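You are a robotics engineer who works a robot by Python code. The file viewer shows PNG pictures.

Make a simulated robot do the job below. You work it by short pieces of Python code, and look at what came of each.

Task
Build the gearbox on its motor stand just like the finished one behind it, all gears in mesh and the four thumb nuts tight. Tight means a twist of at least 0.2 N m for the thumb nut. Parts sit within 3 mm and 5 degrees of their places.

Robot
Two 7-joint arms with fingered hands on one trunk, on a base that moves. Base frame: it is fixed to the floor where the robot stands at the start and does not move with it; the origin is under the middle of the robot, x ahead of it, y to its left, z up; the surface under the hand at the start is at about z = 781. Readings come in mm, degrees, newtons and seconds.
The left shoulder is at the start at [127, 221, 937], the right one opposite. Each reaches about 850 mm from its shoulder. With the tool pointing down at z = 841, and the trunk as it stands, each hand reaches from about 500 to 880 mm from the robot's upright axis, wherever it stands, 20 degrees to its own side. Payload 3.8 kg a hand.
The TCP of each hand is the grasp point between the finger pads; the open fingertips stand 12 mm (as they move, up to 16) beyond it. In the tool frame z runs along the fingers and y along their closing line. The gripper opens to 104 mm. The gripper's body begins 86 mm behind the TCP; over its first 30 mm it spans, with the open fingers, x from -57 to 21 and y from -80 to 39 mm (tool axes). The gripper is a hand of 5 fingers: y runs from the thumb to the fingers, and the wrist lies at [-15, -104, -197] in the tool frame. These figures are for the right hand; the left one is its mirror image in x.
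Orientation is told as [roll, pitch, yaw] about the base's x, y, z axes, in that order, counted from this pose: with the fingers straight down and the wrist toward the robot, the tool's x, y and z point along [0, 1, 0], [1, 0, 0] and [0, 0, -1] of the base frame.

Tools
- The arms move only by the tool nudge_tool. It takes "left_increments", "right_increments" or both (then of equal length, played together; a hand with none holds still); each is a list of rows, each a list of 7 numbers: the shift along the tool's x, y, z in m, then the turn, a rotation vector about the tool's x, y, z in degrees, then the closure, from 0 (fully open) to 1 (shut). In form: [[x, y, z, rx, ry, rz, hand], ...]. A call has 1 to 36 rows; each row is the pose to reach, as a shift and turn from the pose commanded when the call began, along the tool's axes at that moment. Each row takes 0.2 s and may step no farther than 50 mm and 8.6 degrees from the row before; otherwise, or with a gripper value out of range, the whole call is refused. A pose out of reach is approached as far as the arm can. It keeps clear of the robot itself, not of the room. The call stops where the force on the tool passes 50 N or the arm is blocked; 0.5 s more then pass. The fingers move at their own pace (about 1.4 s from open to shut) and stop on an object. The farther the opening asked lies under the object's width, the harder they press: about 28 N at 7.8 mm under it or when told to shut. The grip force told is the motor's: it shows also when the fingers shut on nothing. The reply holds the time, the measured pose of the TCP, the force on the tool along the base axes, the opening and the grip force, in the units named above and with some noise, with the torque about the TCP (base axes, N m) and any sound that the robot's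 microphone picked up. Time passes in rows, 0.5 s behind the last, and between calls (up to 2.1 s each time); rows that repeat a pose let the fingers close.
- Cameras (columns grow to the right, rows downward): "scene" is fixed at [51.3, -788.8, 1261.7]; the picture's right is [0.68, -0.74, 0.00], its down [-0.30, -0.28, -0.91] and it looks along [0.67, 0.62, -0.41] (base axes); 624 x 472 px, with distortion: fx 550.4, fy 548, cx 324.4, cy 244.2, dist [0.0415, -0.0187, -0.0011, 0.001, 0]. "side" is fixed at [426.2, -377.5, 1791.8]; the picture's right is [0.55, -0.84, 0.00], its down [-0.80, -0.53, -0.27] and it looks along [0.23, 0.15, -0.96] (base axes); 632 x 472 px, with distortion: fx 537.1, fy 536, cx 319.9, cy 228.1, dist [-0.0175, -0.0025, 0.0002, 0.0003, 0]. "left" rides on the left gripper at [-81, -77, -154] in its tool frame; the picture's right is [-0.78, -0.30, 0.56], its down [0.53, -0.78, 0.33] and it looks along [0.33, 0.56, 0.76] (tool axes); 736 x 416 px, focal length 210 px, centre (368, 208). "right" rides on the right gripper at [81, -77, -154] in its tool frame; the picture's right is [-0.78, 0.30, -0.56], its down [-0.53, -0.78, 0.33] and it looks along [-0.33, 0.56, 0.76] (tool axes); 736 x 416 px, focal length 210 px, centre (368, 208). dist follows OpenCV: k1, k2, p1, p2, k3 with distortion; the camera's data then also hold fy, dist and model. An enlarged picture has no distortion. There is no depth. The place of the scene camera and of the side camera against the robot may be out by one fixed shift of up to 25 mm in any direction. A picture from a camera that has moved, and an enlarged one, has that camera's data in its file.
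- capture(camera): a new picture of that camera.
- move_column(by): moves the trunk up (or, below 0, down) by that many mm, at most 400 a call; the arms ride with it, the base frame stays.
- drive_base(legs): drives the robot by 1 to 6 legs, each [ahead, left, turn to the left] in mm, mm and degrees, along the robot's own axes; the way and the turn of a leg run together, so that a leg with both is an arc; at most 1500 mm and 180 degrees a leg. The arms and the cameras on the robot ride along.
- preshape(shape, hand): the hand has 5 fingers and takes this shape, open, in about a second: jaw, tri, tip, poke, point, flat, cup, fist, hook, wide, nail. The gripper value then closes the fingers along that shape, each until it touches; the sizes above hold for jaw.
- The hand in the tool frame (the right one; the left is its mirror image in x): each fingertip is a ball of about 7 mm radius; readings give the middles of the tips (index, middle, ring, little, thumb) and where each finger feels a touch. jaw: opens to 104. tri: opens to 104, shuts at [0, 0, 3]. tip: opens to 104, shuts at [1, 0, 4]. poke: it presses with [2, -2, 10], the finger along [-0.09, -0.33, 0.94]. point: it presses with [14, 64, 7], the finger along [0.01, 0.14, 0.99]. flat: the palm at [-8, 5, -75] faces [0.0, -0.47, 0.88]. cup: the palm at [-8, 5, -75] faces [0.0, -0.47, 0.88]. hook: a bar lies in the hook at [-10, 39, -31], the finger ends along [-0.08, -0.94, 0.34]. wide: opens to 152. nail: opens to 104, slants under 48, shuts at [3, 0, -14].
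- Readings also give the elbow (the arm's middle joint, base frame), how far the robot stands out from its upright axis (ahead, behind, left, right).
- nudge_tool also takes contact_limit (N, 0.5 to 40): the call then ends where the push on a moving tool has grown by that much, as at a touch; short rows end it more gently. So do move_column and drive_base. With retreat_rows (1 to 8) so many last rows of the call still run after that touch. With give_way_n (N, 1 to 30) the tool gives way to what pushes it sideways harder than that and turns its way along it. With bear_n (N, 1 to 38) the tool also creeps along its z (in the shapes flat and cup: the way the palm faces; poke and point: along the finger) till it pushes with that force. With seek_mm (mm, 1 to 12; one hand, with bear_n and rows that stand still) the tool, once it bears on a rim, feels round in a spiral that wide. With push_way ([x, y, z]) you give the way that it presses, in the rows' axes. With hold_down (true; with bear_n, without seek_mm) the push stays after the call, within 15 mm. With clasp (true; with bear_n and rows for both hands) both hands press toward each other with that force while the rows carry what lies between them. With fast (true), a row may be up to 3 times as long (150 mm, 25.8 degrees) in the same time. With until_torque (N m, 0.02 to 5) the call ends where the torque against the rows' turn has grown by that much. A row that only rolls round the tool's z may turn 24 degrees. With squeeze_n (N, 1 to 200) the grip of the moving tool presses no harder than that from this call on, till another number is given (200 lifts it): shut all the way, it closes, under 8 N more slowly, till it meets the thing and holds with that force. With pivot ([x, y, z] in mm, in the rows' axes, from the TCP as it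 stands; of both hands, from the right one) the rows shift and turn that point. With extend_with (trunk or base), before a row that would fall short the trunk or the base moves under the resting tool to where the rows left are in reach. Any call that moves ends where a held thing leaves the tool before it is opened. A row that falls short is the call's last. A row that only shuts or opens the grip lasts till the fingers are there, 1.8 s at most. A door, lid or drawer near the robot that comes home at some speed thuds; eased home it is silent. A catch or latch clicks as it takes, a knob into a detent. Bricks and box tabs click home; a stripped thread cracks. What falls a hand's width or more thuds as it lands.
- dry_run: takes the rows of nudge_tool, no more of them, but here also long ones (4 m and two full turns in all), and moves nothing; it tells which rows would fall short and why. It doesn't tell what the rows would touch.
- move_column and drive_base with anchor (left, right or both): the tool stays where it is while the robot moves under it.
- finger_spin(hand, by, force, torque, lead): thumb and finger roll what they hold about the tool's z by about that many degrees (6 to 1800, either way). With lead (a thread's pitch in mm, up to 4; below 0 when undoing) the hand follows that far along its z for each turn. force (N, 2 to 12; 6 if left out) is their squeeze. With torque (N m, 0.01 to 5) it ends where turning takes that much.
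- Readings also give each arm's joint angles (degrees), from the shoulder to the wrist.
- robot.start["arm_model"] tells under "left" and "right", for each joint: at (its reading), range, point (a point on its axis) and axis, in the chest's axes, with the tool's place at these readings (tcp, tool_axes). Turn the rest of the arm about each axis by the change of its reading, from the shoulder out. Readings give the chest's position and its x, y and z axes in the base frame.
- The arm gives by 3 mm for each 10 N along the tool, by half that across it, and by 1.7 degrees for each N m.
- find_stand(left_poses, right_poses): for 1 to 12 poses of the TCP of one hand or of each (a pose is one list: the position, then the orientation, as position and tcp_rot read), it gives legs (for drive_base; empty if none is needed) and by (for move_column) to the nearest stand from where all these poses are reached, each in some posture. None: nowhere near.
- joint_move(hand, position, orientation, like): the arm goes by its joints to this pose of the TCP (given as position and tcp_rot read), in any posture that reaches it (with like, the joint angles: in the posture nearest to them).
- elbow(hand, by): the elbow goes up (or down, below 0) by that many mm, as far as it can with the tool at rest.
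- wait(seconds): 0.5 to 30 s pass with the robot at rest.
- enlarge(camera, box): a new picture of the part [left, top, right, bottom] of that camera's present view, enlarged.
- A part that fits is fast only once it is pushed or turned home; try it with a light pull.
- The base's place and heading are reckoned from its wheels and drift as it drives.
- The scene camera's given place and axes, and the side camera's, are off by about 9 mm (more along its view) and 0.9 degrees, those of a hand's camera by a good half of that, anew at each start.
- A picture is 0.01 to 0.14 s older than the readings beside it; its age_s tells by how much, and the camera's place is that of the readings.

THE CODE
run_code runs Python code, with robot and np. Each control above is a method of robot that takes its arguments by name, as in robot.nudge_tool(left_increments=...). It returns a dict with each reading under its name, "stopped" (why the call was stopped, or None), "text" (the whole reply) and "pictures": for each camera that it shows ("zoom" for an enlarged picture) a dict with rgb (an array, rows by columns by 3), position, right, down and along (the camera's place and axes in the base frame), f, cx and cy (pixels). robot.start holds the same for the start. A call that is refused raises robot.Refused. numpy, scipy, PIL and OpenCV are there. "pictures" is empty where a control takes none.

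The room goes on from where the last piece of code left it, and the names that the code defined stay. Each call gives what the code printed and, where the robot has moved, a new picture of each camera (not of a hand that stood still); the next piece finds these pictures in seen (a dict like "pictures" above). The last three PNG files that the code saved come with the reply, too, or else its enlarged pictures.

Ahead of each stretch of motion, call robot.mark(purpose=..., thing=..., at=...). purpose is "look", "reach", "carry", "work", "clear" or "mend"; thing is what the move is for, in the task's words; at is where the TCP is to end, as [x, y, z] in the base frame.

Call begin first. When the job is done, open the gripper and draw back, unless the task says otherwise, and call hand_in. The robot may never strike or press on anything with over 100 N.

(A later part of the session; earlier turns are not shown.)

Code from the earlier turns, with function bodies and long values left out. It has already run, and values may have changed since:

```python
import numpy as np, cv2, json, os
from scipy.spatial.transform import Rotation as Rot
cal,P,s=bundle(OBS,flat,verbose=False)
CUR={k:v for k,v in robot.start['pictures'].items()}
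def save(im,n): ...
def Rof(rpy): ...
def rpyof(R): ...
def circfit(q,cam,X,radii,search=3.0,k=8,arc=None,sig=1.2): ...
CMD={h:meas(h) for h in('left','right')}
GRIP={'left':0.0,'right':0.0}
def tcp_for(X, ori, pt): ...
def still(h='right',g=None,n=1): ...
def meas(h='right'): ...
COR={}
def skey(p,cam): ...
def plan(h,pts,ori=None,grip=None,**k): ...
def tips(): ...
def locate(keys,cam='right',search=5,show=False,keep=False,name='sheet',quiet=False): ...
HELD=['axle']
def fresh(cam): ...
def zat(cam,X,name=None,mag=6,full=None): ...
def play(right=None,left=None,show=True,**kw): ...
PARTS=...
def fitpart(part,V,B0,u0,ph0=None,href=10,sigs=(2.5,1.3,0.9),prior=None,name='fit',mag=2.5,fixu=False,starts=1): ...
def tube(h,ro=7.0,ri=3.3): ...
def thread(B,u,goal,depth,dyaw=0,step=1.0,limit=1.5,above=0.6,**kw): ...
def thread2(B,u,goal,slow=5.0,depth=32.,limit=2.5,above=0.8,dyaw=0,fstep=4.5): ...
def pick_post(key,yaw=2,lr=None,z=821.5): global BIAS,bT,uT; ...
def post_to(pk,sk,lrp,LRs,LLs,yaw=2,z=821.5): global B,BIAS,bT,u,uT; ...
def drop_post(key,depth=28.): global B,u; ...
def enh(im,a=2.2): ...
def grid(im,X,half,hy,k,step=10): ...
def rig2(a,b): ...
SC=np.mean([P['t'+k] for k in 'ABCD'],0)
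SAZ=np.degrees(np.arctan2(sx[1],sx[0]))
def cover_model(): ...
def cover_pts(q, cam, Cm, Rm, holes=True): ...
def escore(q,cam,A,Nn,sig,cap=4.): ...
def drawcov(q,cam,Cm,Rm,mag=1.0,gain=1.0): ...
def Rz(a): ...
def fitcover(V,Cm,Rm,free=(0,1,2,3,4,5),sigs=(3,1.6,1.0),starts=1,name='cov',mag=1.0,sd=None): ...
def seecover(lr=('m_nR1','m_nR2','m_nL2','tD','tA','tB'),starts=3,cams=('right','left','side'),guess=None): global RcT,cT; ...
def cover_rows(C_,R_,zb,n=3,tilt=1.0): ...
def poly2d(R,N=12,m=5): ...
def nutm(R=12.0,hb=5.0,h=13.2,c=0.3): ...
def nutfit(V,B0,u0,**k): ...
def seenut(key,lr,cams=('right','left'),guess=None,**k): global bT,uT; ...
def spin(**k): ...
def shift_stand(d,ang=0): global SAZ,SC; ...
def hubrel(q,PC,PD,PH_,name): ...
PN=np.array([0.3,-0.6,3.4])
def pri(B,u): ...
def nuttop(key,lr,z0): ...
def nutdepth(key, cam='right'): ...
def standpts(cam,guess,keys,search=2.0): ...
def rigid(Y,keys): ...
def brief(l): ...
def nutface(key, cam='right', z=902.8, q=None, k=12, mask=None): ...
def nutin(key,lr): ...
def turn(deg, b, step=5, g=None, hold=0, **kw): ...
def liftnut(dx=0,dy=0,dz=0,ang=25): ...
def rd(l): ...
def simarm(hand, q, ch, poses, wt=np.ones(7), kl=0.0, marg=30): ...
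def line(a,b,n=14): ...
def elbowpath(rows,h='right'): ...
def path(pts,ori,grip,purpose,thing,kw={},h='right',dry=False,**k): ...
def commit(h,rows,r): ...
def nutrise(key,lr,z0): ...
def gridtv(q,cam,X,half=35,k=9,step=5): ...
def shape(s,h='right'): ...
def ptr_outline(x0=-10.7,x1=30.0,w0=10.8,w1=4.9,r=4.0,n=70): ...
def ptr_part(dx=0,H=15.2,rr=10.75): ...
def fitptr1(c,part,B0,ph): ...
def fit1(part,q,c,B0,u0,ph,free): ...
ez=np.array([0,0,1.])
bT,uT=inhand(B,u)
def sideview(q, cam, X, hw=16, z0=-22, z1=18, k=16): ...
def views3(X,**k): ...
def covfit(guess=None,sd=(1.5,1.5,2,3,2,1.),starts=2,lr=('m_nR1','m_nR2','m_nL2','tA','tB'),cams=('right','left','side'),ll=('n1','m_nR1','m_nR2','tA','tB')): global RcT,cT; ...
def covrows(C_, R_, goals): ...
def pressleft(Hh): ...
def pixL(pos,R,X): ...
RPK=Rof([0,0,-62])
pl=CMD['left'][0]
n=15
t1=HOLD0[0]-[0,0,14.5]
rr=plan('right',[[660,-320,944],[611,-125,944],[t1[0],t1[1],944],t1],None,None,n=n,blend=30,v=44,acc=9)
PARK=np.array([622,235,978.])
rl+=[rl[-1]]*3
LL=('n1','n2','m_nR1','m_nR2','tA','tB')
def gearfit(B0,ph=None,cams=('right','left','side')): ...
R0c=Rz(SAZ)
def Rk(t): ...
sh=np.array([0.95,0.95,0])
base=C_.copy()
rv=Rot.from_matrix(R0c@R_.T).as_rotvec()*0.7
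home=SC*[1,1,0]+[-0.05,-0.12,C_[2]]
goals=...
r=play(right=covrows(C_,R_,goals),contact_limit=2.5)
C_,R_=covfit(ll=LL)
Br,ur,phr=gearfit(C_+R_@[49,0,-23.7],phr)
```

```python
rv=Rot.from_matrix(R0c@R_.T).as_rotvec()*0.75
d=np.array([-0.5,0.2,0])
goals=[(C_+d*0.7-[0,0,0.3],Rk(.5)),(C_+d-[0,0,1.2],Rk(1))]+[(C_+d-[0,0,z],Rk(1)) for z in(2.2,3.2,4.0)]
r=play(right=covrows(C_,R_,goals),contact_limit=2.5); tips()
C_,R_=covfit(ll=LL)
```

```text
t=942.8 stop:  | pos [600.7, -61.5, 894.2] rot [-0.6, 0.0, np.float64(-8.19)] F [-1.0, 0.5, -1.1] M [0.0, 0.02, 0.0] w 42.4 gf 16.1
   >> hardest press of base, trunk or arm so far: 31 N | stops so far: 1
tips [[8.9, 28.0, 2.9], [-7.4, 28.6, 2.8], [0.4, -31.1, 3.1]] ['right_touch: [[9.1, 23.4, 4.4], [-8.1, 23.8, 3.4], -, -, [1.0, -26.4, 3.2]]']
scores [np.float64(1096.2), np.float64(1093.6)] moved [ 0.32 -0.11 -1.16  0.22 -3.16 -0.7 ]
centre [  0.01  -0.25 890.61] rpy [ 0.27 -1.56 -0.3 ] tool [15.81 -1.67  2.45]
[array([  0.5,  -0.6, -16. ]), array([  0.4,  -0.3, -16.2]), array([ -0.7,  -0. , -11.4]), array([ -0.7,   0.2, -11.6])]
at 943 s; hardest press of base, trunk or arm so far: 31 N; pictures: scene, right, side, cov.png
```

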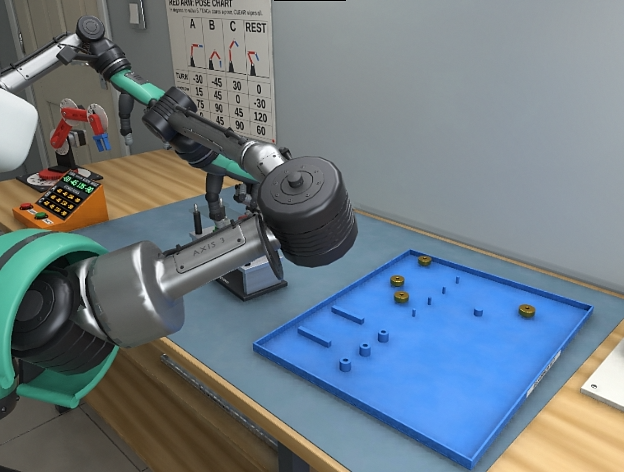

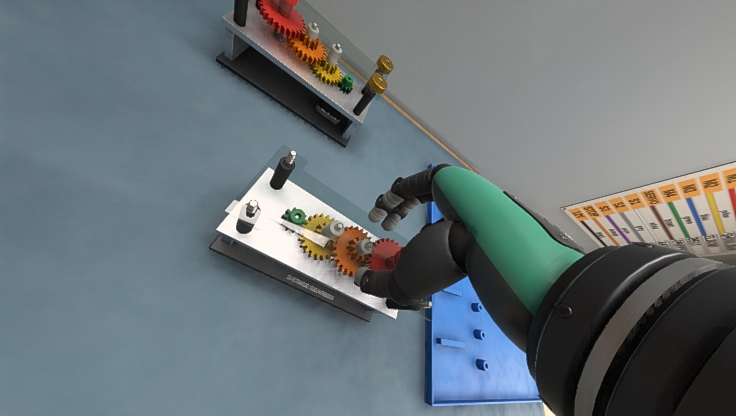

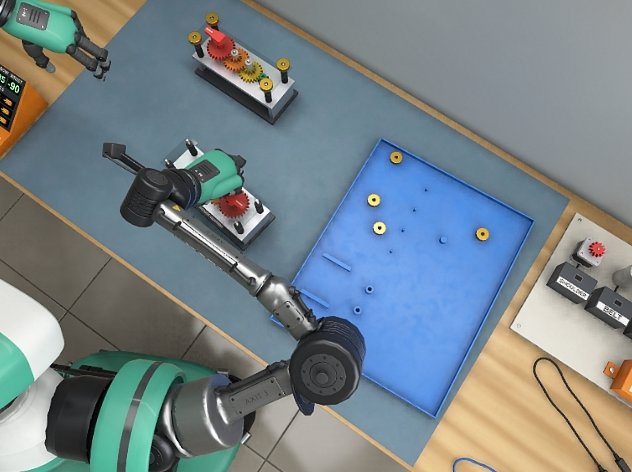

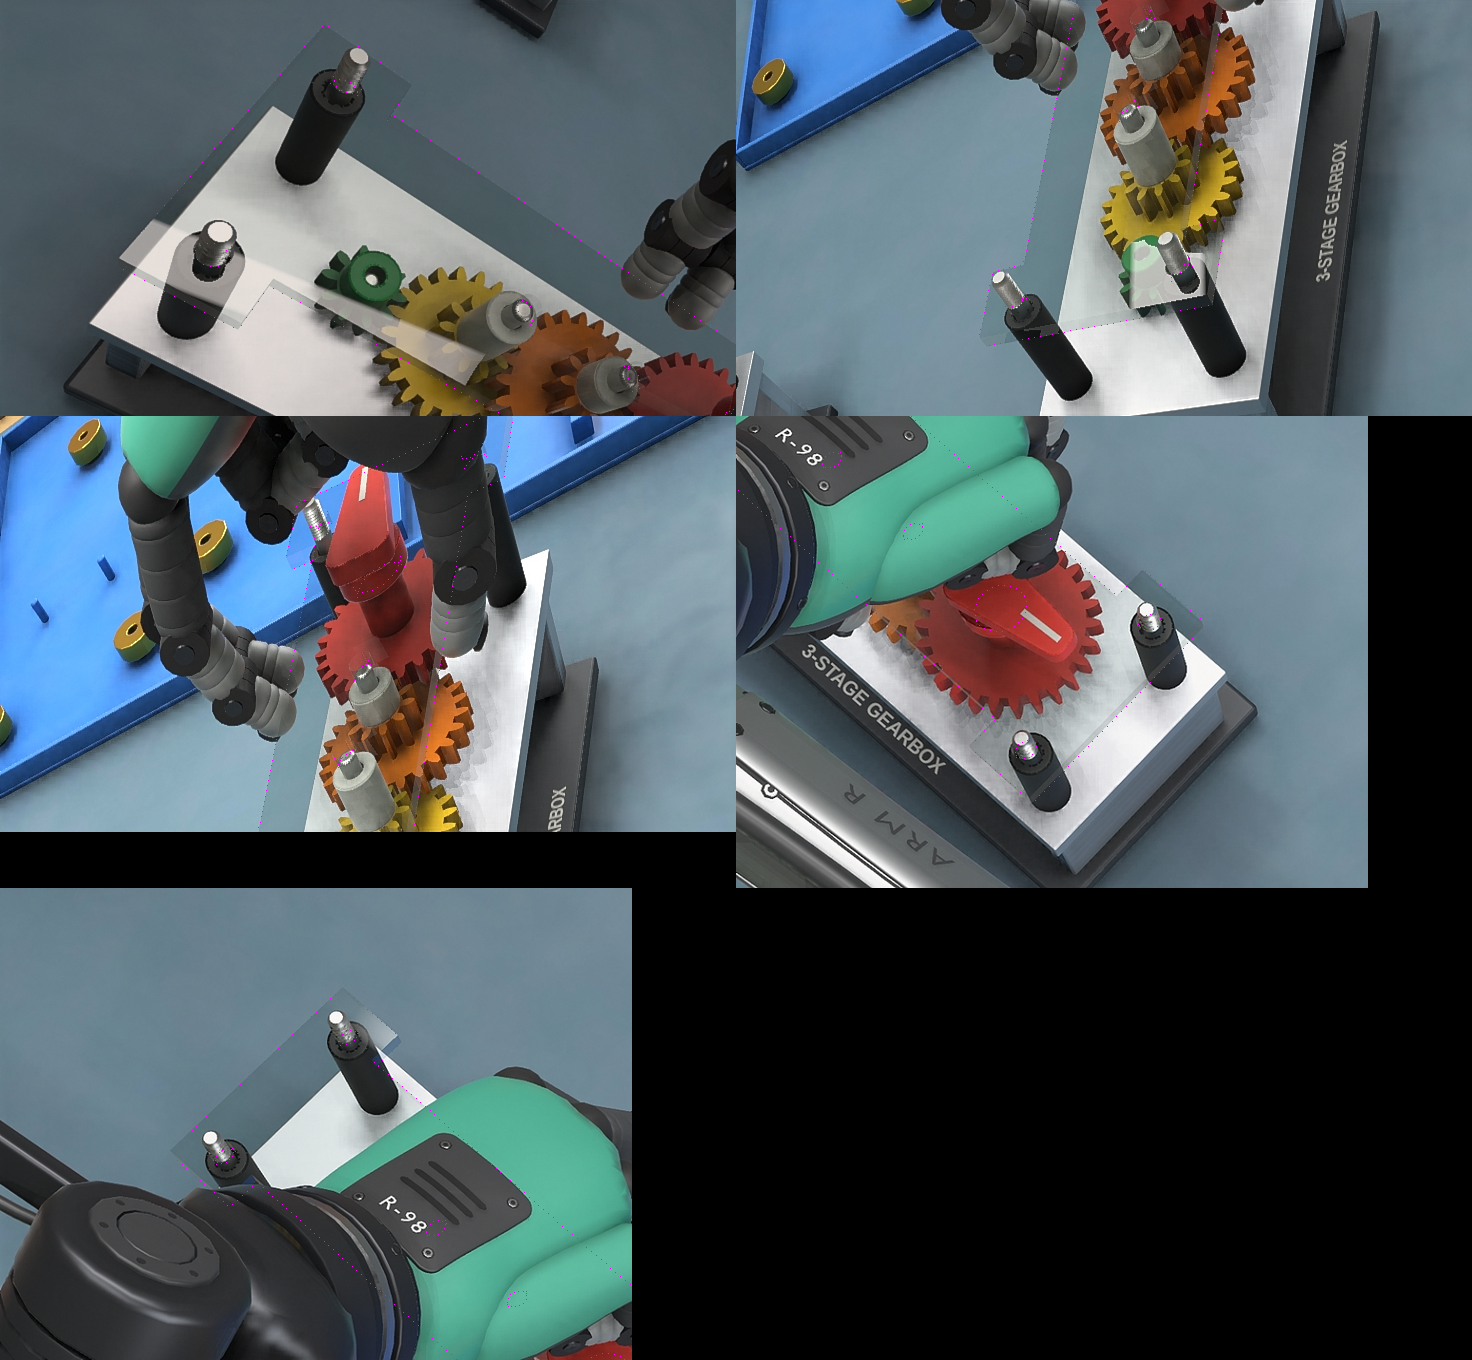

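```python
robot.mark(purpose='clear',thing='cover',at=(CMD['right'][0]+[0,0,40]).tolist())
r=play(right=still(g=0.42)); tips()
C_,R_=covfit((np.array([SC[0],SC[1],887.5]),Rz(SAZ)),ll=LL)
Br,ur,phr=gearfit(P['x3']-[0,0,25.2],phr)
```

```text
t=944.4 stop:  | pos [601.0, -61.5, 893.8] rot [-0.9, 0.3, np.float64(-8.19)] F [0.6, -0.3, -0.2] M [0.01, 0.0, -0.02] w 61.6 gf 0.1
   >> hardest press of base, trunk or arm so far: 31 N | stops so far: 1
tips [[9.7, 37.3, 4.1], [-8.6, 37.7, 3.6], [0.3, -39.0, 3.0]] ['right_mean force: [-0.1, -0.01, -0.06]']
scores [np.float64(1104.7), np.float64(1102.8)] moved [-0.09 -0.32 -0.06 -0.09  0.21  0.08]
centre [ -0.09  -0.32 887.44] rpy [-0.12  0.14  0.05] tool [15.67 -1.77  5.4 ]
[array([ -0.1,  -0.3, -16.8]), array([ -0.3,  -0.4, -16.7]), array([ -0.2,   0. , -17.3]), array([ -0.3,  -0.1, -17.1])]
scores [np.float64(2208.2), np.float64(2208.2)]
gear bottom minus axle top [  0.02   0.19 -24.63] u [-0.29 -1.33 99.99] phase 13.2
at 944 s; hardest press of base, trunk or arm so far: 31 N; pictures: scene, right, side, cov.png, fit2.png
```

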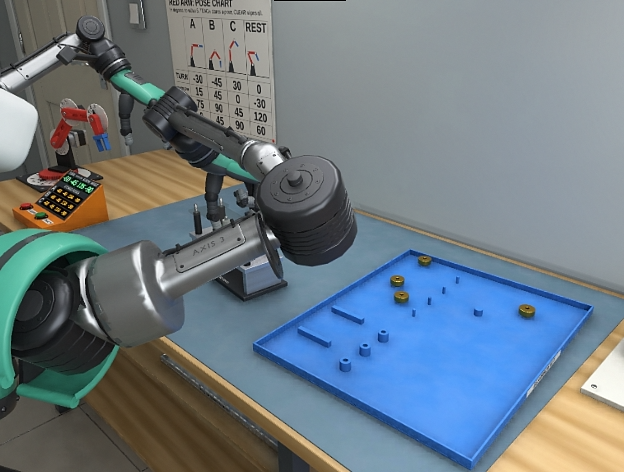

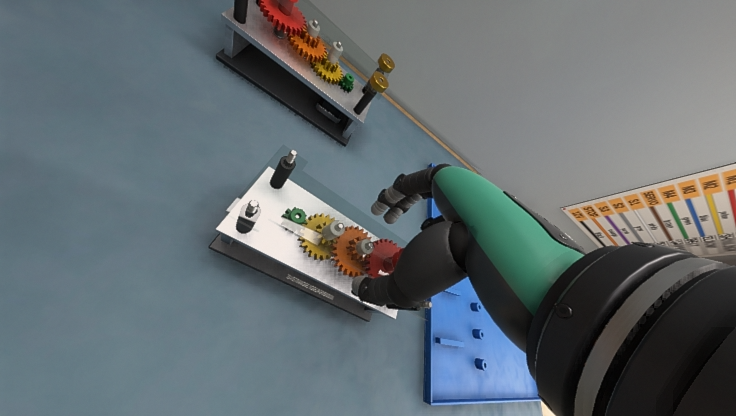

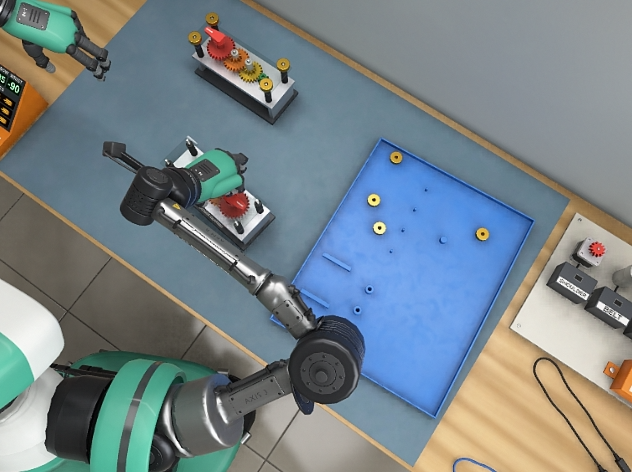

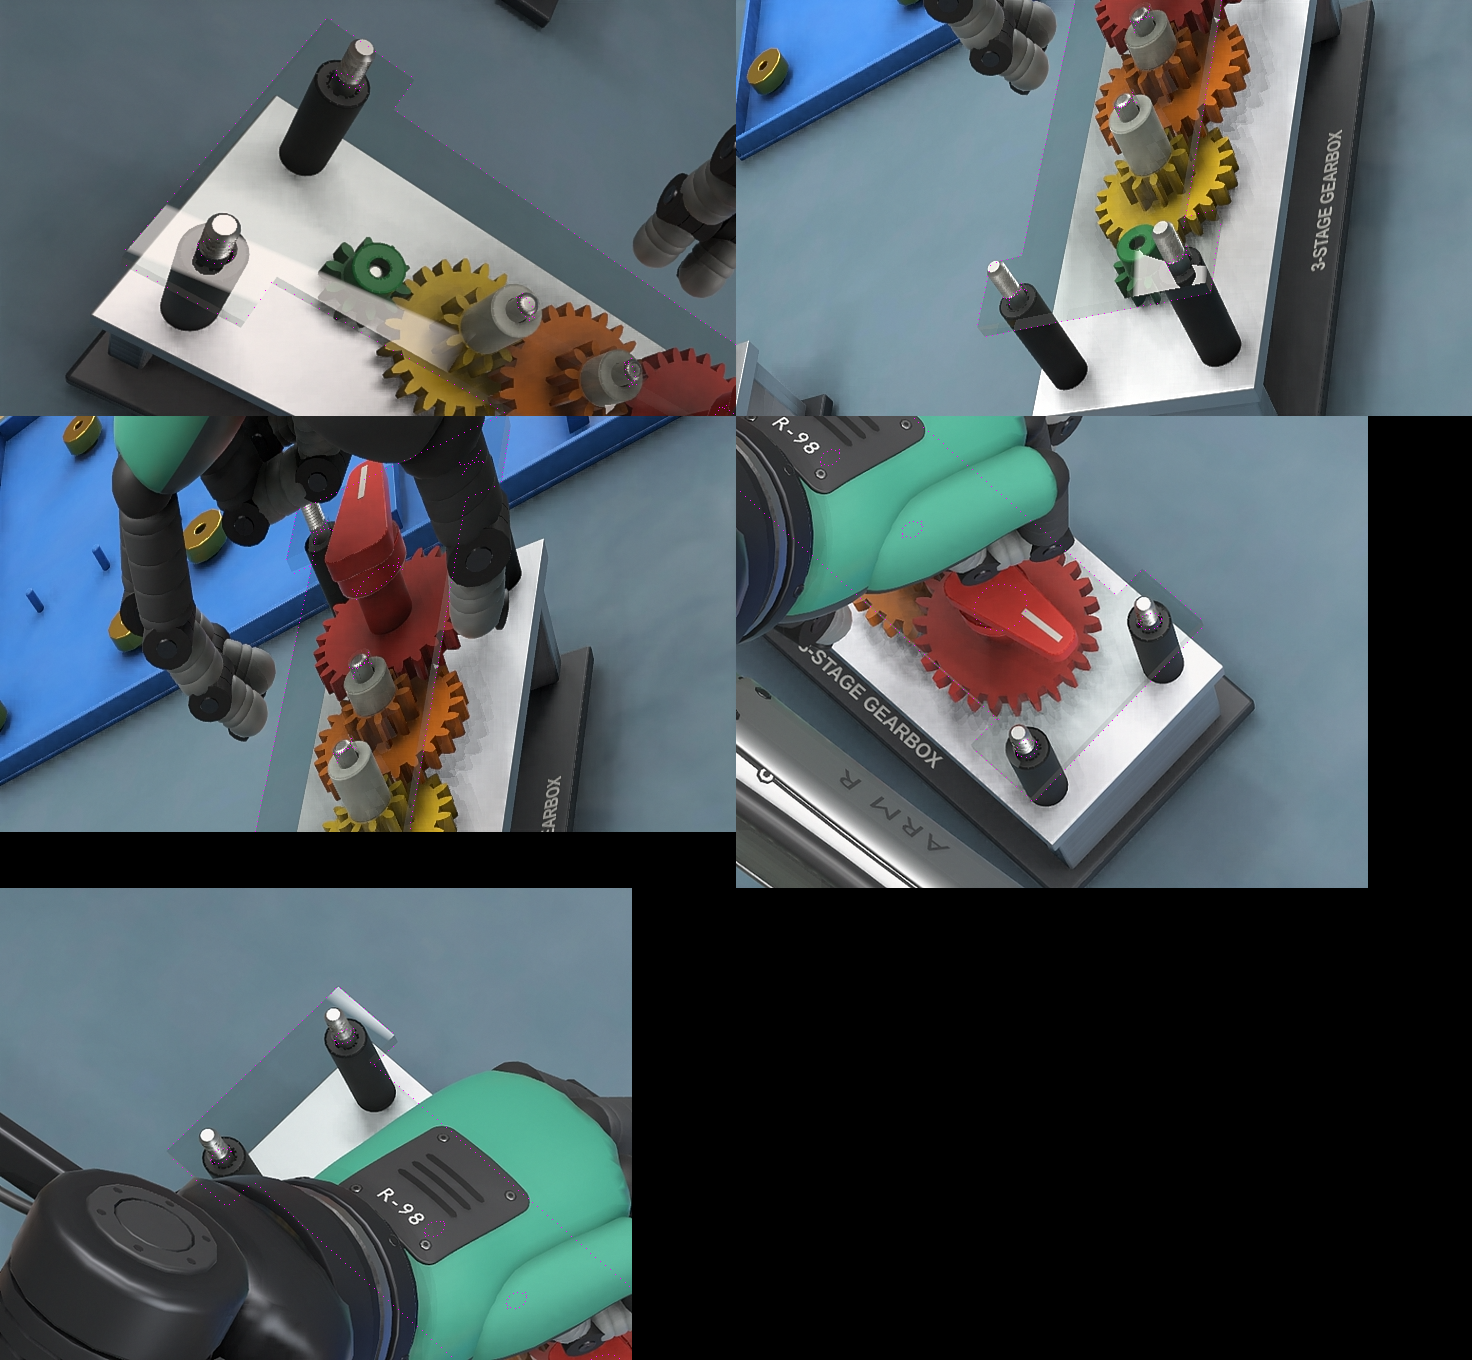

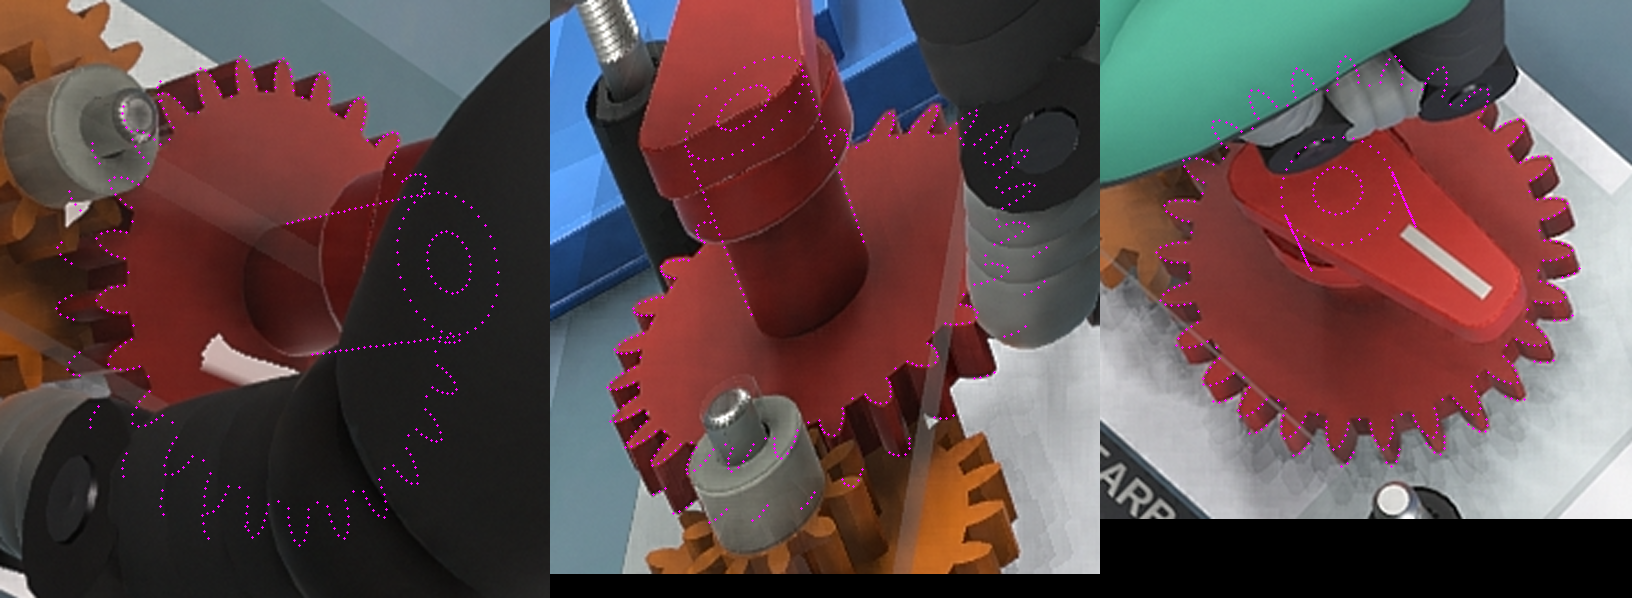

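```python
fresh('side')
def flats(key,cam='side'):
    Yn,ph,rr,vis=nutface(key,cam,z=798.8); return Yn,ph,vis
ims=[]
for k in('n2','n3','n4','n1'):
    Yn,ph,vis=flats(k); print(k,Yn-P[k],'flats %.1f'%ph); ims.append(vis)
save(np.hstack(ims),'tv')
p0=CMD['right'][0]; Rn=Rof([0,0,-5]); t1=tcp_for([*P['n2'][:2],794.8],Rn,PN)-[1.0,-0.4,0.2]
r=path([[p0[0],p0[1],950],[690,-190,935],[t1[0],t1[1],880],[t1[0],t1[1],850]],Rn,0.3,'reach','thumb nut',gspan=(.3,1),ospan=(.2,.9),blend=24)
r=shape('tip')
locate(['n1','n2','n3'],search=3)
Yn,ph,vis=flats('n2','right'); print(Yn-P['n2'],ph); save(vis,'t1')
```

```text
n2 [-0.38  0.47  0.  ] flats 14.7
n3 [-0.2   0.34  0.  ] flats 14.5
n4 [-0.26 -0.15 -0.14] flats 15.2
n1 [-0.06 -0.15 -0.23] flats 24.8
elbow: nearest the table [ 397. -465.  950.] gap 168 | end [ 397. -465.  950.] q [-25.  94.  68.  98.  71. -79.  41.] margin 12
t=947.4 stop:  | pos [765.7, -293.2, 849.6] rot [0.0, 0.1, np.float64(-5.19)] F [-1.1, -0.5, 0.7] M [-0.03, 0.01, -0.02] w 74.0 gf 0.0
   >> hardest press of base, trunk or arm so far: 31 N | stops so far: 1
tips [[10.1, 42.8, 4.0], [-7.3, 42.7, 3.9], [-0.4, -44.0, 2.6]] []
elbow [398.7, -465.9, 950.6]
t=948.3 stop:  | pos [765.6, -293.3, 849.9] rot [0.0, 0.1, np.float64(-5.29)] F [0.0, 0.3, 0.3] M [0.0, 0.01, 0.02] w 90.6 gf 0.1
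   sync [ 764.41 -292.94  850.  ] moved [ 0.59 -0.26  0.  ]
right corr [ 1.2  -0.82 -1.13  0.14 -0.3  -0.27] n 3 dropped [] rms 3.51 | true [ 766.02 -294.13  848.27] [ 0.24 -0.18 -5.53] minus cmd [ 1.61 -1.19 -1.73]
[-0.11  0.97  0.  ] 15.197495245962962
at 949 s; hardest press of base, trunk or arm so far: 31 N; pictures: scene, right, side, tv.png, t1.png
```

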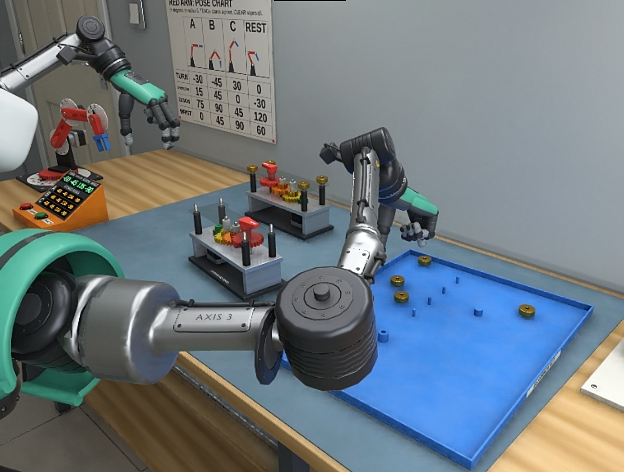

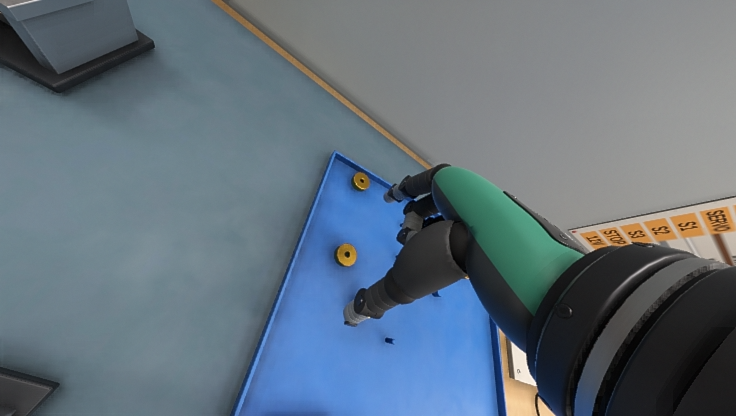

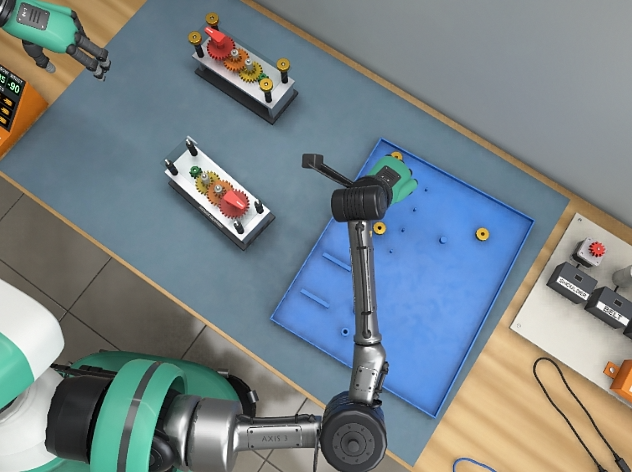

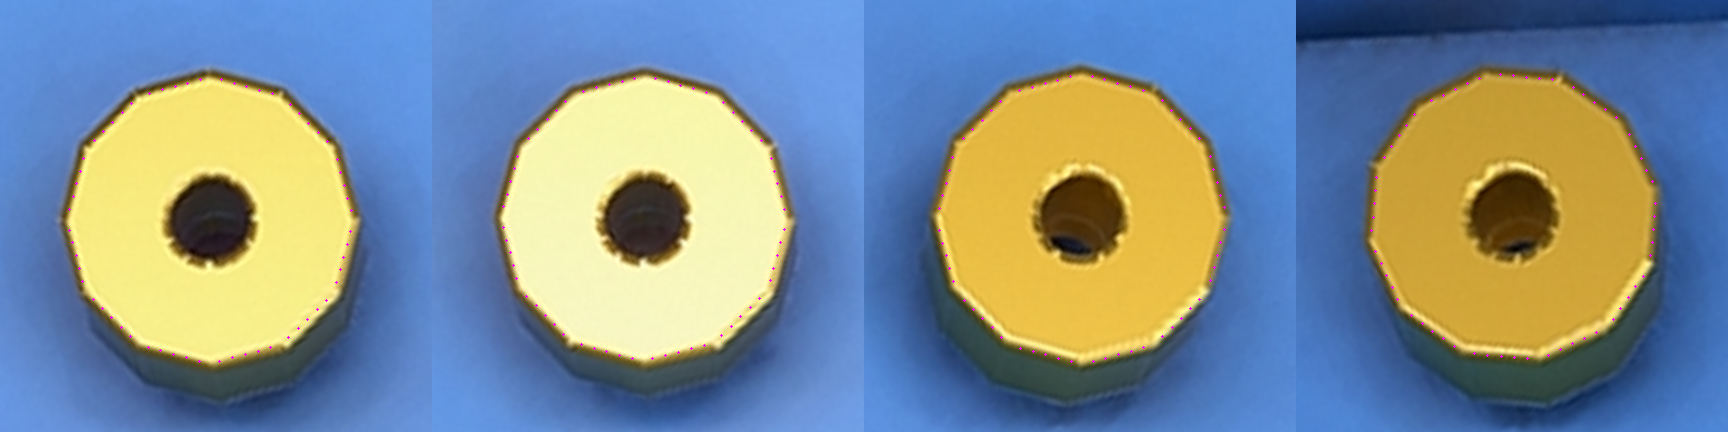

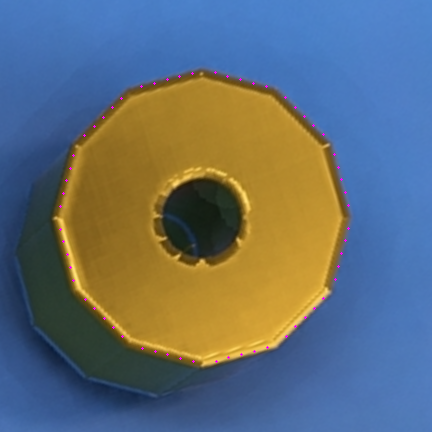

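```python
def nuttool(key,lr):
    if lr: locate(lr,search=3,quiet=True)
    else: fresh('right'); COR.pop(skey(CUR['right'],'right'),None)
    pt,Rt=meas(); Y,s,vis=circfit(zat('right',P[key]),'right',[*P[key][:2],798.7],[3.4,11.9],3.0)
    b=Rt.T@(Y-[0,0,3.9]-pt); print('nut in tool',b,'at',Y,'tcp minus cmd',pt-CMD['right'][0]); return b,vis
def closenut(b):
    d=(np.clip(b-[0.3,-0.3,3.4],-2.5,2.5)/1000).tolist()
    r=play(right=[d+[0,0,0,0.65],d+[0,0,0,1.0],d+[0,0,0,1.0]],squeeze_n=6); tips(); HELD[0]='thumb nut'; return r
Rn=Rof([0,0,-15]); t1=tcp_for([*P['n2'][:2],794.8],Rn,PN)-[1.1,-0.5,0.0]
r=path([[t1[0],t1[1],828],t1],Rn,0.61,'reach','thumb nut',v=20,acc=7,gspan=(0,.7),ospan=(0,.7))
b,vis=nuttool('n2',['n1','n2']); save(vis,'tv')
if np.abs(b-PN).max()<2.5: closenut(b)
```

```text
elbow: nearest the table [ 395. -466.  944.] gap 162 | end [ 395. -466.  944.] q [-25.  93.  60. 102.  64. -78.  56.] margin 36
t=952.9 stop:  | pos [764.3, -292.9, 797.7] rot [0.1, 0.3, np.float64(-14.89)] F [0.3, 0.2, 0.2] M [0.02, 0.03, 0.0] w 41.6 gf 0.0
   >> hardest press of base, trunk or arm so far: 31 N | stops so far: 1
tips [[0.0, 26.2, 4.0], [-9.2, -3.9, -48.2], [1.3, -29.9, 2.5]] []
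elbow [391.5, -467.4, 943.5]
nut in tool [ 0.91 -0.37  3.47] at [ 764.24 -292.83  798.7 ] tcp minus cmd [ 0.72 -1.13  0.06]
t=954.9 stop:  | pos [763.3, -292.1, 797.9] rot [0.1, 0.2, np.float64(-14.89)] F [0.5, 0.3, -0.9] M [0.0, 0.01, -0.02] w 19.5 gf 3.2
   >> hardest press of base, trunk or arm so far: 31 N | stops so far: 1
tips [[-0.5, 16.5, 4.1], [-9.5, -3.7, -50.6], [0.6, -18.3, 2.9]] ['right_mean force: [0.24, -0.06, 0.01]', 'right_touch: [[1.0, 10.4, 4.0], -, -, -, [0.8, -13.6, 3.6]]']
at 955 s; hardest press of base, trunk or arm so far: 31 N; pictures: scene, right, side, tv.png
```

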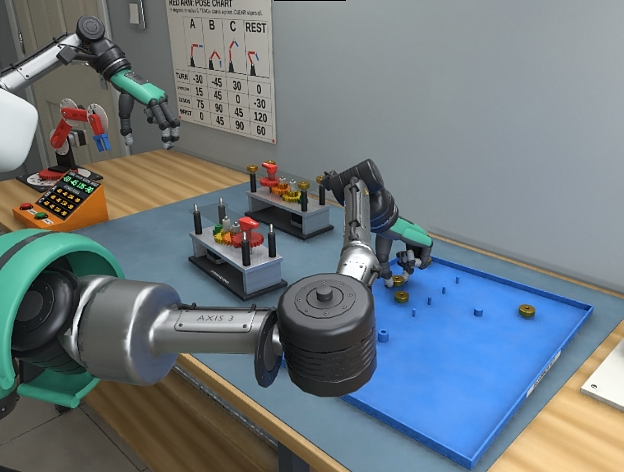

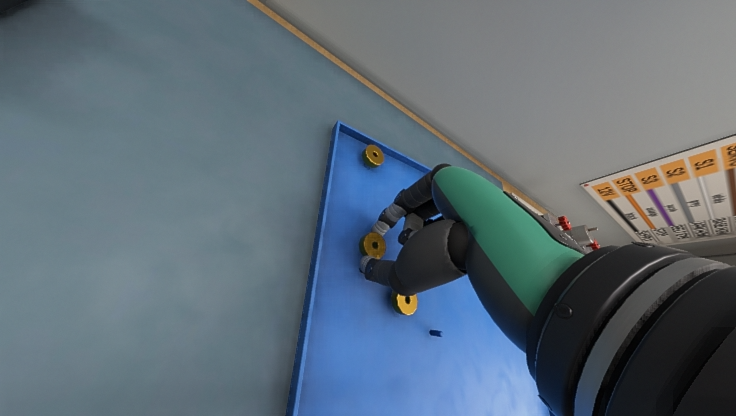

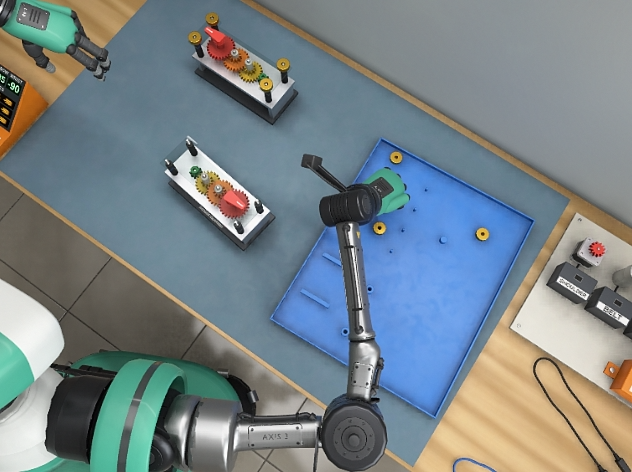

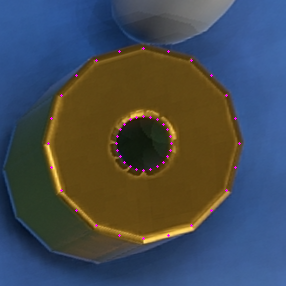

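```python
import inspect
print(CMD['right'][0],rpyof(CMD['right'][1]),GRIP, bT,uT,PN)
for k in ['pri','LL','OKL','lr','Rn','HELD']: print(k, globals().get(k))
```

```text
[ 763.74 -292.07  798.13] [  0.   0. -15.] {'left': 0.3, 'right': 1.0} [ 1.69  7.41 14.53] [-0.    0.05 -1.  ] [ 0.3 -0.6  3.4]
pri <function pri at 0x7fb2ffbed260>
LL ('n1', 'n2', 'm_nR1', 'm_nR2', 'tA', 'tB')
OKL {'m_nR1', 'tB', 'tA', 'm_nR2', 'tC', 'x1', 'n1'}
lr None
Rn [[ 0.26  0.97  0.  ]
 [ 0.97 -0.26  0.  ]
 [ 0.    0.   -1.  ]]
HELD ['thumb nut']
at 955 s; hardest press of base, trunk or arm so far: 31 N; pictures: none, as the robot has not moved
```

```python
for c in ['scene','right','left']:
    fresh(c); save(CUR[c]['rgb'],c) if True else None
```

```text
at 955 s; hardest press of base, trunk or arm so far: 31 N; pictures: scene.png, right.png, left.png
```

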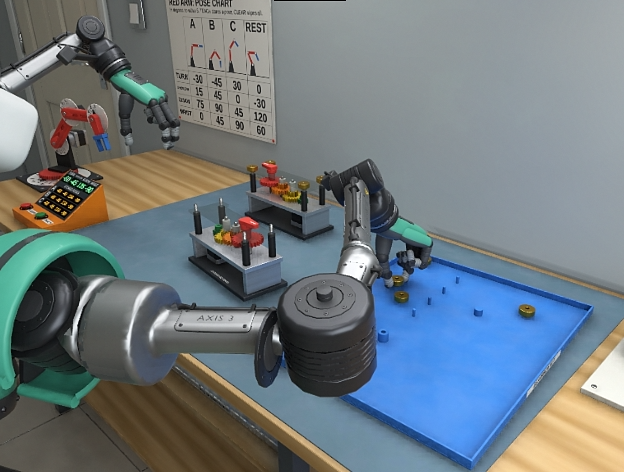

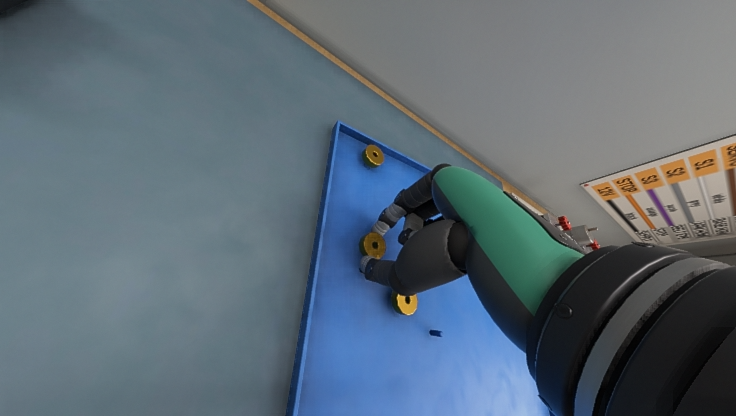

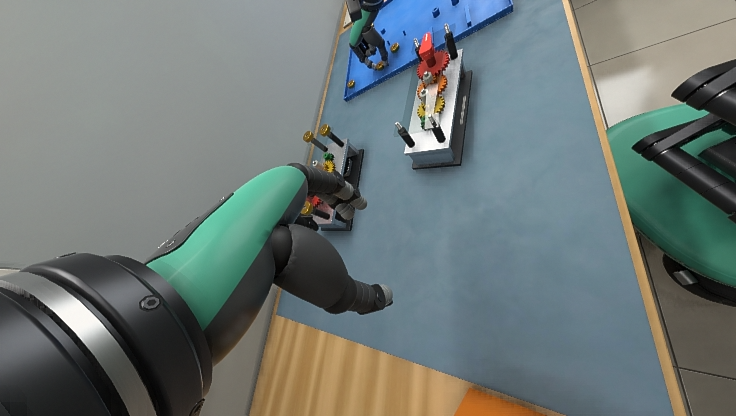

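```python
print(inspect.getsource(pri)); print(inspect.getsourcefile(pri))
import linecache
keys=[k for k in linecache.cache.keys() if 'piece' in k or k.startswith('<')]
print(len(keys),keys[-5:])
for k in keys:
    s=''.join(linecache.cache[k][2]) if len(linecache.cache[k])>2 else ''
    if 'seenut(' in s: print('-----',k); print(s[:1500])
```

```text
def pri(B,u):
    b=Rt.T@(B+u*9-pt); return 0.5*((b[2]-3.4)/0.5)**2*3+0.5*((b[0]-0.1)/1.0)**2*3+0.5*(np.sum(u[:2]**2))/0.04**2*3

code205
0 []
at 955 s; hardest press of base, trunk or arm so far: 31 N; pictures: none, as the robot has not moved
```

```python
def reach(pts,yaw,show=True):
    rows=plan('right',pts,Rof([0,0,yaw]),1.0,blend=34,v=44,acc=10)
    d=robot.dry_run(right_increments=rows)['text']
    return d[:200], elbowpath(rows,'right'), len(rows)
p0=CMD['right'][0]
for k,ys in (('tA',(-30,0,20,45)),('tB',(-30,0,20,45)),('tC',(25,62,100)),('tD',(62,102,135,-78))):
    for y in ys:
        try: print(k,y,reach([p0+[0,0,80],[P[k][0],P[k][1],960],[P[k][0],P[k][1],903]],y))
        except Exception as e: print(k,y,e)
```

```text
elbow: nearest the table [ 396. -466.  945.] gap 163 | end [ 481. -255. 1082.] q [ -26.  147.   71.   95.   88. -104.  109.] margin 0
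tA -30 ('right hand would fall short: row 13 (row 13: joint 2, 6 at its end (1 is at the shoulder); short by 6.0 mm and 0.0 degrees; another posture of the arm reaches the last pose; with extend_with the robot', np.float64(163.06572408092666), 16)
elbow: nearest the table [ 396. -466.  945.] gap 163 | end [ 475. -302. 1074.] q [-24. 138.  71. 105.  84. -88.  83.] margin 7
tA 0 ('every row is in reach\nright fingertips at the last pose, as now bent (base frame): [[657.0, 37.0, 898.0], [637.0, 28.0, 953.0], [634.0, 12.0, 962.0], [633.0, 1.0, 968.0], [622.0, 37.0, 899.0]]', np.float64(162.823335597957), 16)
elbow: nearest the table [ 395. -466.  945.] gap 163 | end [ 472. -331. 1058.] q [-24. 131.  72. 108.  86. -77.  63.] margin 13
tA 20 ('every row is in reach\nright fingertips at the last pose, as now bent (base frame): [[656.0, 42.0, 898.0], [641.0, 27.0, 953.0], [643.0, 11.0, 962.0], [646.0, 0.0, 968.0], [623.0, 30.0, 899.0]]', np.float64(162.66259917082039), 16)
elbow: nearest the table [ 395. -466.  944.] gap 162 | end [ 470. -353. 1042.] q [-26. 126.  73. 105.  96. -66.  33.] margin 18
tA 45 ('every row is in reach\nright fingertips at the last pose, as now bent (base frame): [[653.0, 48.0, 898.0], [645.0, 28.0, 953.0], [654.0, 14.0, 962.0], [661.0, 6.0, 968.0], [628.0, 23.0, 899.0]]', np.float64(162.46265085937387), 16)
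elbow: nearest the table [ 396. -466.  945.] gap 163 | end [ 475. -258. 1091.] q [ -24.  147.   73.  103.   92. -106.  117.] margin 0
tB -30 ('right hand would fall short: row 13, 14, 15, 16 (row 13: joint 2, 6 at its end (1 is at the shoulder); short by 10.0 mm and 0.0 degrees; another posture of the arm reaches the last pose; with extend_w', np.float64(163.12606400700759), 16)
elbow: nearest the table [ 396. -466.  945.] gap 163 | end [ 468. -301. 1086.] q [-21. 139.  72. 112.  87. -90.  91.] margin 7
tB 0 ('every row is in reach\nright fingertips at the last pose, as now bent (base frame): [[606.0, 44.0, 898.0], [586.0, 35.0, 953.0], [583.0, 19.0, 962.0], [582.0, 8.0, 968.0], [571.0, 44.0, 899.0]]', np.float64(162.88367871640776), 16)
elbow: nearest the table [ 395. -466.  945.] gap 163 | end [ 466. -333. 1068.] q [-22. 132.  73. 116.  87. -80.  71.] margin 13
tB 20 ('every row is in reach\nright fingertips at the last pose, as now bent (base frame): [[605.0, 50.0, 898.0], [589.0, 35.0, 953.0], [592.0, 19.0, 962.0], [595.0, 8.0, 968.0], [572.0, 38.0, 899.0]]', np.float64(162.7229444074984), 16)
elbow: nearest the table [ 395. -466.  945.] gap 163 | end [ 463. -360. 1048.] q [-23. 125.  74. 115.  95. -68.  41.] margin 19
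tB 45 ('every row is in reach\nright fingertips at the last pose, as now bent (base frame): [[601.0, 56.0, 898.0], [594.0, 35.0, 953.0], [603.0, 22.0, 962.0], [610.0, 13.0, 968.0], [577.0, 31.0, 899.0]]', np.float64(162.52299873639754), 16)
elbow: nearest the table [ 395. -466.  944.] gap 162 | end [ 397. -462.  969.] q [-14.  97.  70. 124.  88. -84.  40.] margin 20
tC 25 ('every row is in reach\nright fingertips at the last pose, as now bent (base frame): [[632.0, -125.0, 898.0], [618.0, -142.0, 953.0], [622.0, -157.0, 962.0], [625.0, -168.0, 968.0], [600.0, -140.0, 899.', np.float64(162.49294642976872), 13)
elbow: nearest the table [ 395. -466.  944.] gap 162 | end [ 395. -464.  962.] q [-16.  95.  70. 114. 110. -77.  -5.] margin 30
tC 62 ('every row is in reach\nright fingertips at the last pose, as now bent (base frame): [[625.0, -118.0, 898.0], [623.0, -139.0, 953.0], [636.0, -150.0, 962.0], [645.0, -156.0, 968.0], [608.0, -149.0, 899.', np.float64(162.05936312370432), 15)
elbow: nearest the table [ 393. -467.  944.] gap 162 | end [ 422. -439.  986.] q [-22. 104.  70.  98. 132. -86. -49.] margin 29
tC 100 ('every row is in reach\nright fingertips at the last pose, as now bent (base frame): [[615.0, -116.0, 898.0], [627.0, -134.0, 953.0], [643.0, -134.0, 962.0], [654.0, -133.0, 968.0], [621.0, -150.0, 899.', np.float64(161.53256501657359), 20)
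elbow: nearest the table [ 395. -466.  944.] gap 162 | end [ 382. -474.  947.] q [-13.  91.  71. 124. 109. -79.   2.] margin 20
tD 62 ('every row is in reach\nright fingertips at the last pose, as now bent (base frame): [[573.0, -110.0, 898.0], [572.0, -132.0, 953.0], [585.0, -142.0, 962.0], [594.0, -148.0, 968.0], [557.0, -141.0, 899.', np.float64(162.15683697738302), 15)
elbow: nearest the table [ 394. -467.  944.] gap 162 | end [ 406. -454.  973.] q [-18.  99.  69. 109. 132. -85. -43.] margin 29
tD 102 ('every row is in reach\nright fingertips at the last pose, as now bent (base frame): [[562.0, -109.0, 898.0], [575.0, -126.0, 953.0], [592.0, -126.0, 962.0], [603.0, -124.0, 968.0], [570.0, -143.0, 899.', np.float64(161.7686453432865), 20)
elbow: nearest the table [ 392. -468.  943.] gap 161 | end [ 439. -418. 1001.] q [-24. 110.  70.  98. 143. -99. -74.] margin 16
tD 135 ('every row is in reach\nright fingertips at the last pose, as now bent (base frame): [[555.0, -113.0, 898.0], [575.0, -121.0, 953.0], [588.0, -111.0, 962.0], [597.0, -104.0, 968.0], [579.0, -138.0, 899.', np.float64(160.8140059268236), 25)
elbow: nearest the table [ 396. -465.  946.] gap 164 | end [ 413. -333. 1131.] q [   1.  139.   44.  113.  115. -113.  148.] margin 0
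tD -78 ('every row is in reach\nright fingertips at the last pose, as now bent (base frame): [[569.0, -140.0, 898.0], [556.0, -122.0, 953.0], [540.0, -123.0, 962.0], [529.0, -124.0, 968.0], [562.0, -106.0, 899.', np.float64(163.54725790023417), 14)
at 955 s; hardest press of base, trunk or arm so far: 31 N; pictures: scene, side
```

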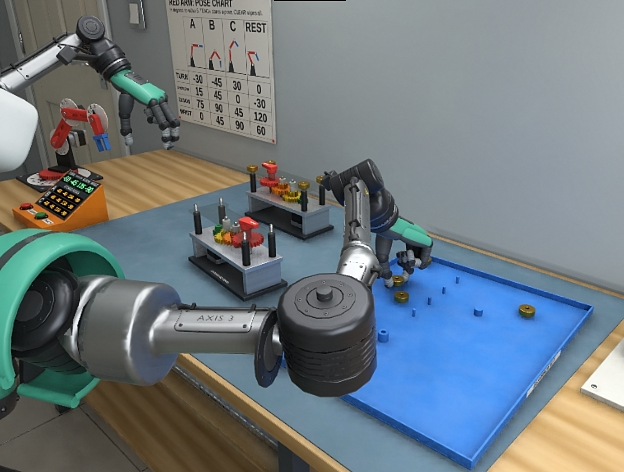

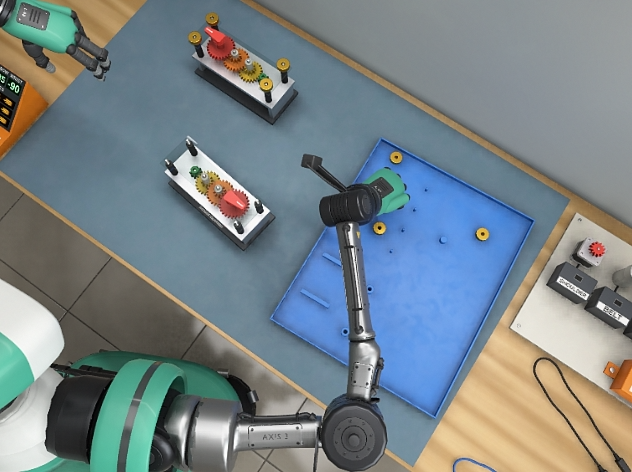

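```python
OKL={'n1','m_nR1','m_nR2','tA','tB','tC','x1'}; LL=('n1','m_nR1','m_nR2','tA','tB')
bT=np.array([0.3,-0.5,12.3]); uT=np.array([0,0,-1.])
def tostud(key,yaw,mid=[],gap=3.0,dry=False):
    p0=CMD['right'][0]; Rn=Rof([0,0,yaw]); t=tcp_for(P[key]+[0,0,gap],Rn,bT)-[0.9,-0.5,0.3]
    return path([p0+[0,0,70]]+mid+[t+[0,0,38],t],Rn,1.0,'carry','thumb nut',ospan=(.12,.85),dry=dry,acc=8,blend=30)
r=tostud('tA',10,mid=[[715,-150,950]])
print(r['right_gripper_width'],r['right_position'])
lrA=['tB','tC','tD','x1','x2','m_nR1','m_nR2','m_nL2']
locate(lrA,search=3,show=True); pt,Rt=meas()
B,u=seenut('tA',lrA,prior=pri)
```

```text
elbow: nearest the table [ 396. -466.  945.] gap 163 | end [ 471. -316. 1071.] q [-23. 135.  72. 105.  86. -83.  72.] margin 11
t=958.5 stop:  | pos [640.6, 34.8, 915.9] rot [0.0, 0.2, np.float64(9.61)] F [0.1, 0.3, -0.6] M [0.0, -0.01, -0.03] w 18.8 gf 2.8
   >> hardest press of base, trunk or arm so far: 31 N | stops so far: 1
tips [[0.2, 16.8, 3.2], [-9.8, -4.3, -53.7], [-0.5, -19.4, 2.9]] ['right_touch: [[1.3, 11.7, 3.7], -, -, -, [0.3, -13.3, 3.3]]']
elbow [472.8, -315.1, 1071.9]
18.8 [640.6, 34.8, 915.9]
right corr [ 0.22  0.21  0.73  0.05 -0.05 -0.01] n 6 dropped ['m_nR1'] rms 0.76 | true [640.66  35.24 916.97] [0.07 0.12 9.76] minus cmd [0.52 0.36 0.06]
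right corr [ 0.22  0.21  0.74  0.05 -0.05 -0.01] n 6 dropped ['m_nR1'] rms 0.77 | true [640.66  35.24 916.97] [0.07 0.12 9.75] minus cmd [0.52 0.35 0.07]
nut bottom minus stud tip [-0.76  0.96  2.33] top z 917.23 u [-1.76  2.29 99.96] phase 13.5 tool [ 0.45 -0.84 12.74] [  2.69  -1.56 -99.95]
at 958 s; hardest press of base, trunk or arm so far: 31 N; pictures: scene, right, side, sheet.png, fit.png
```

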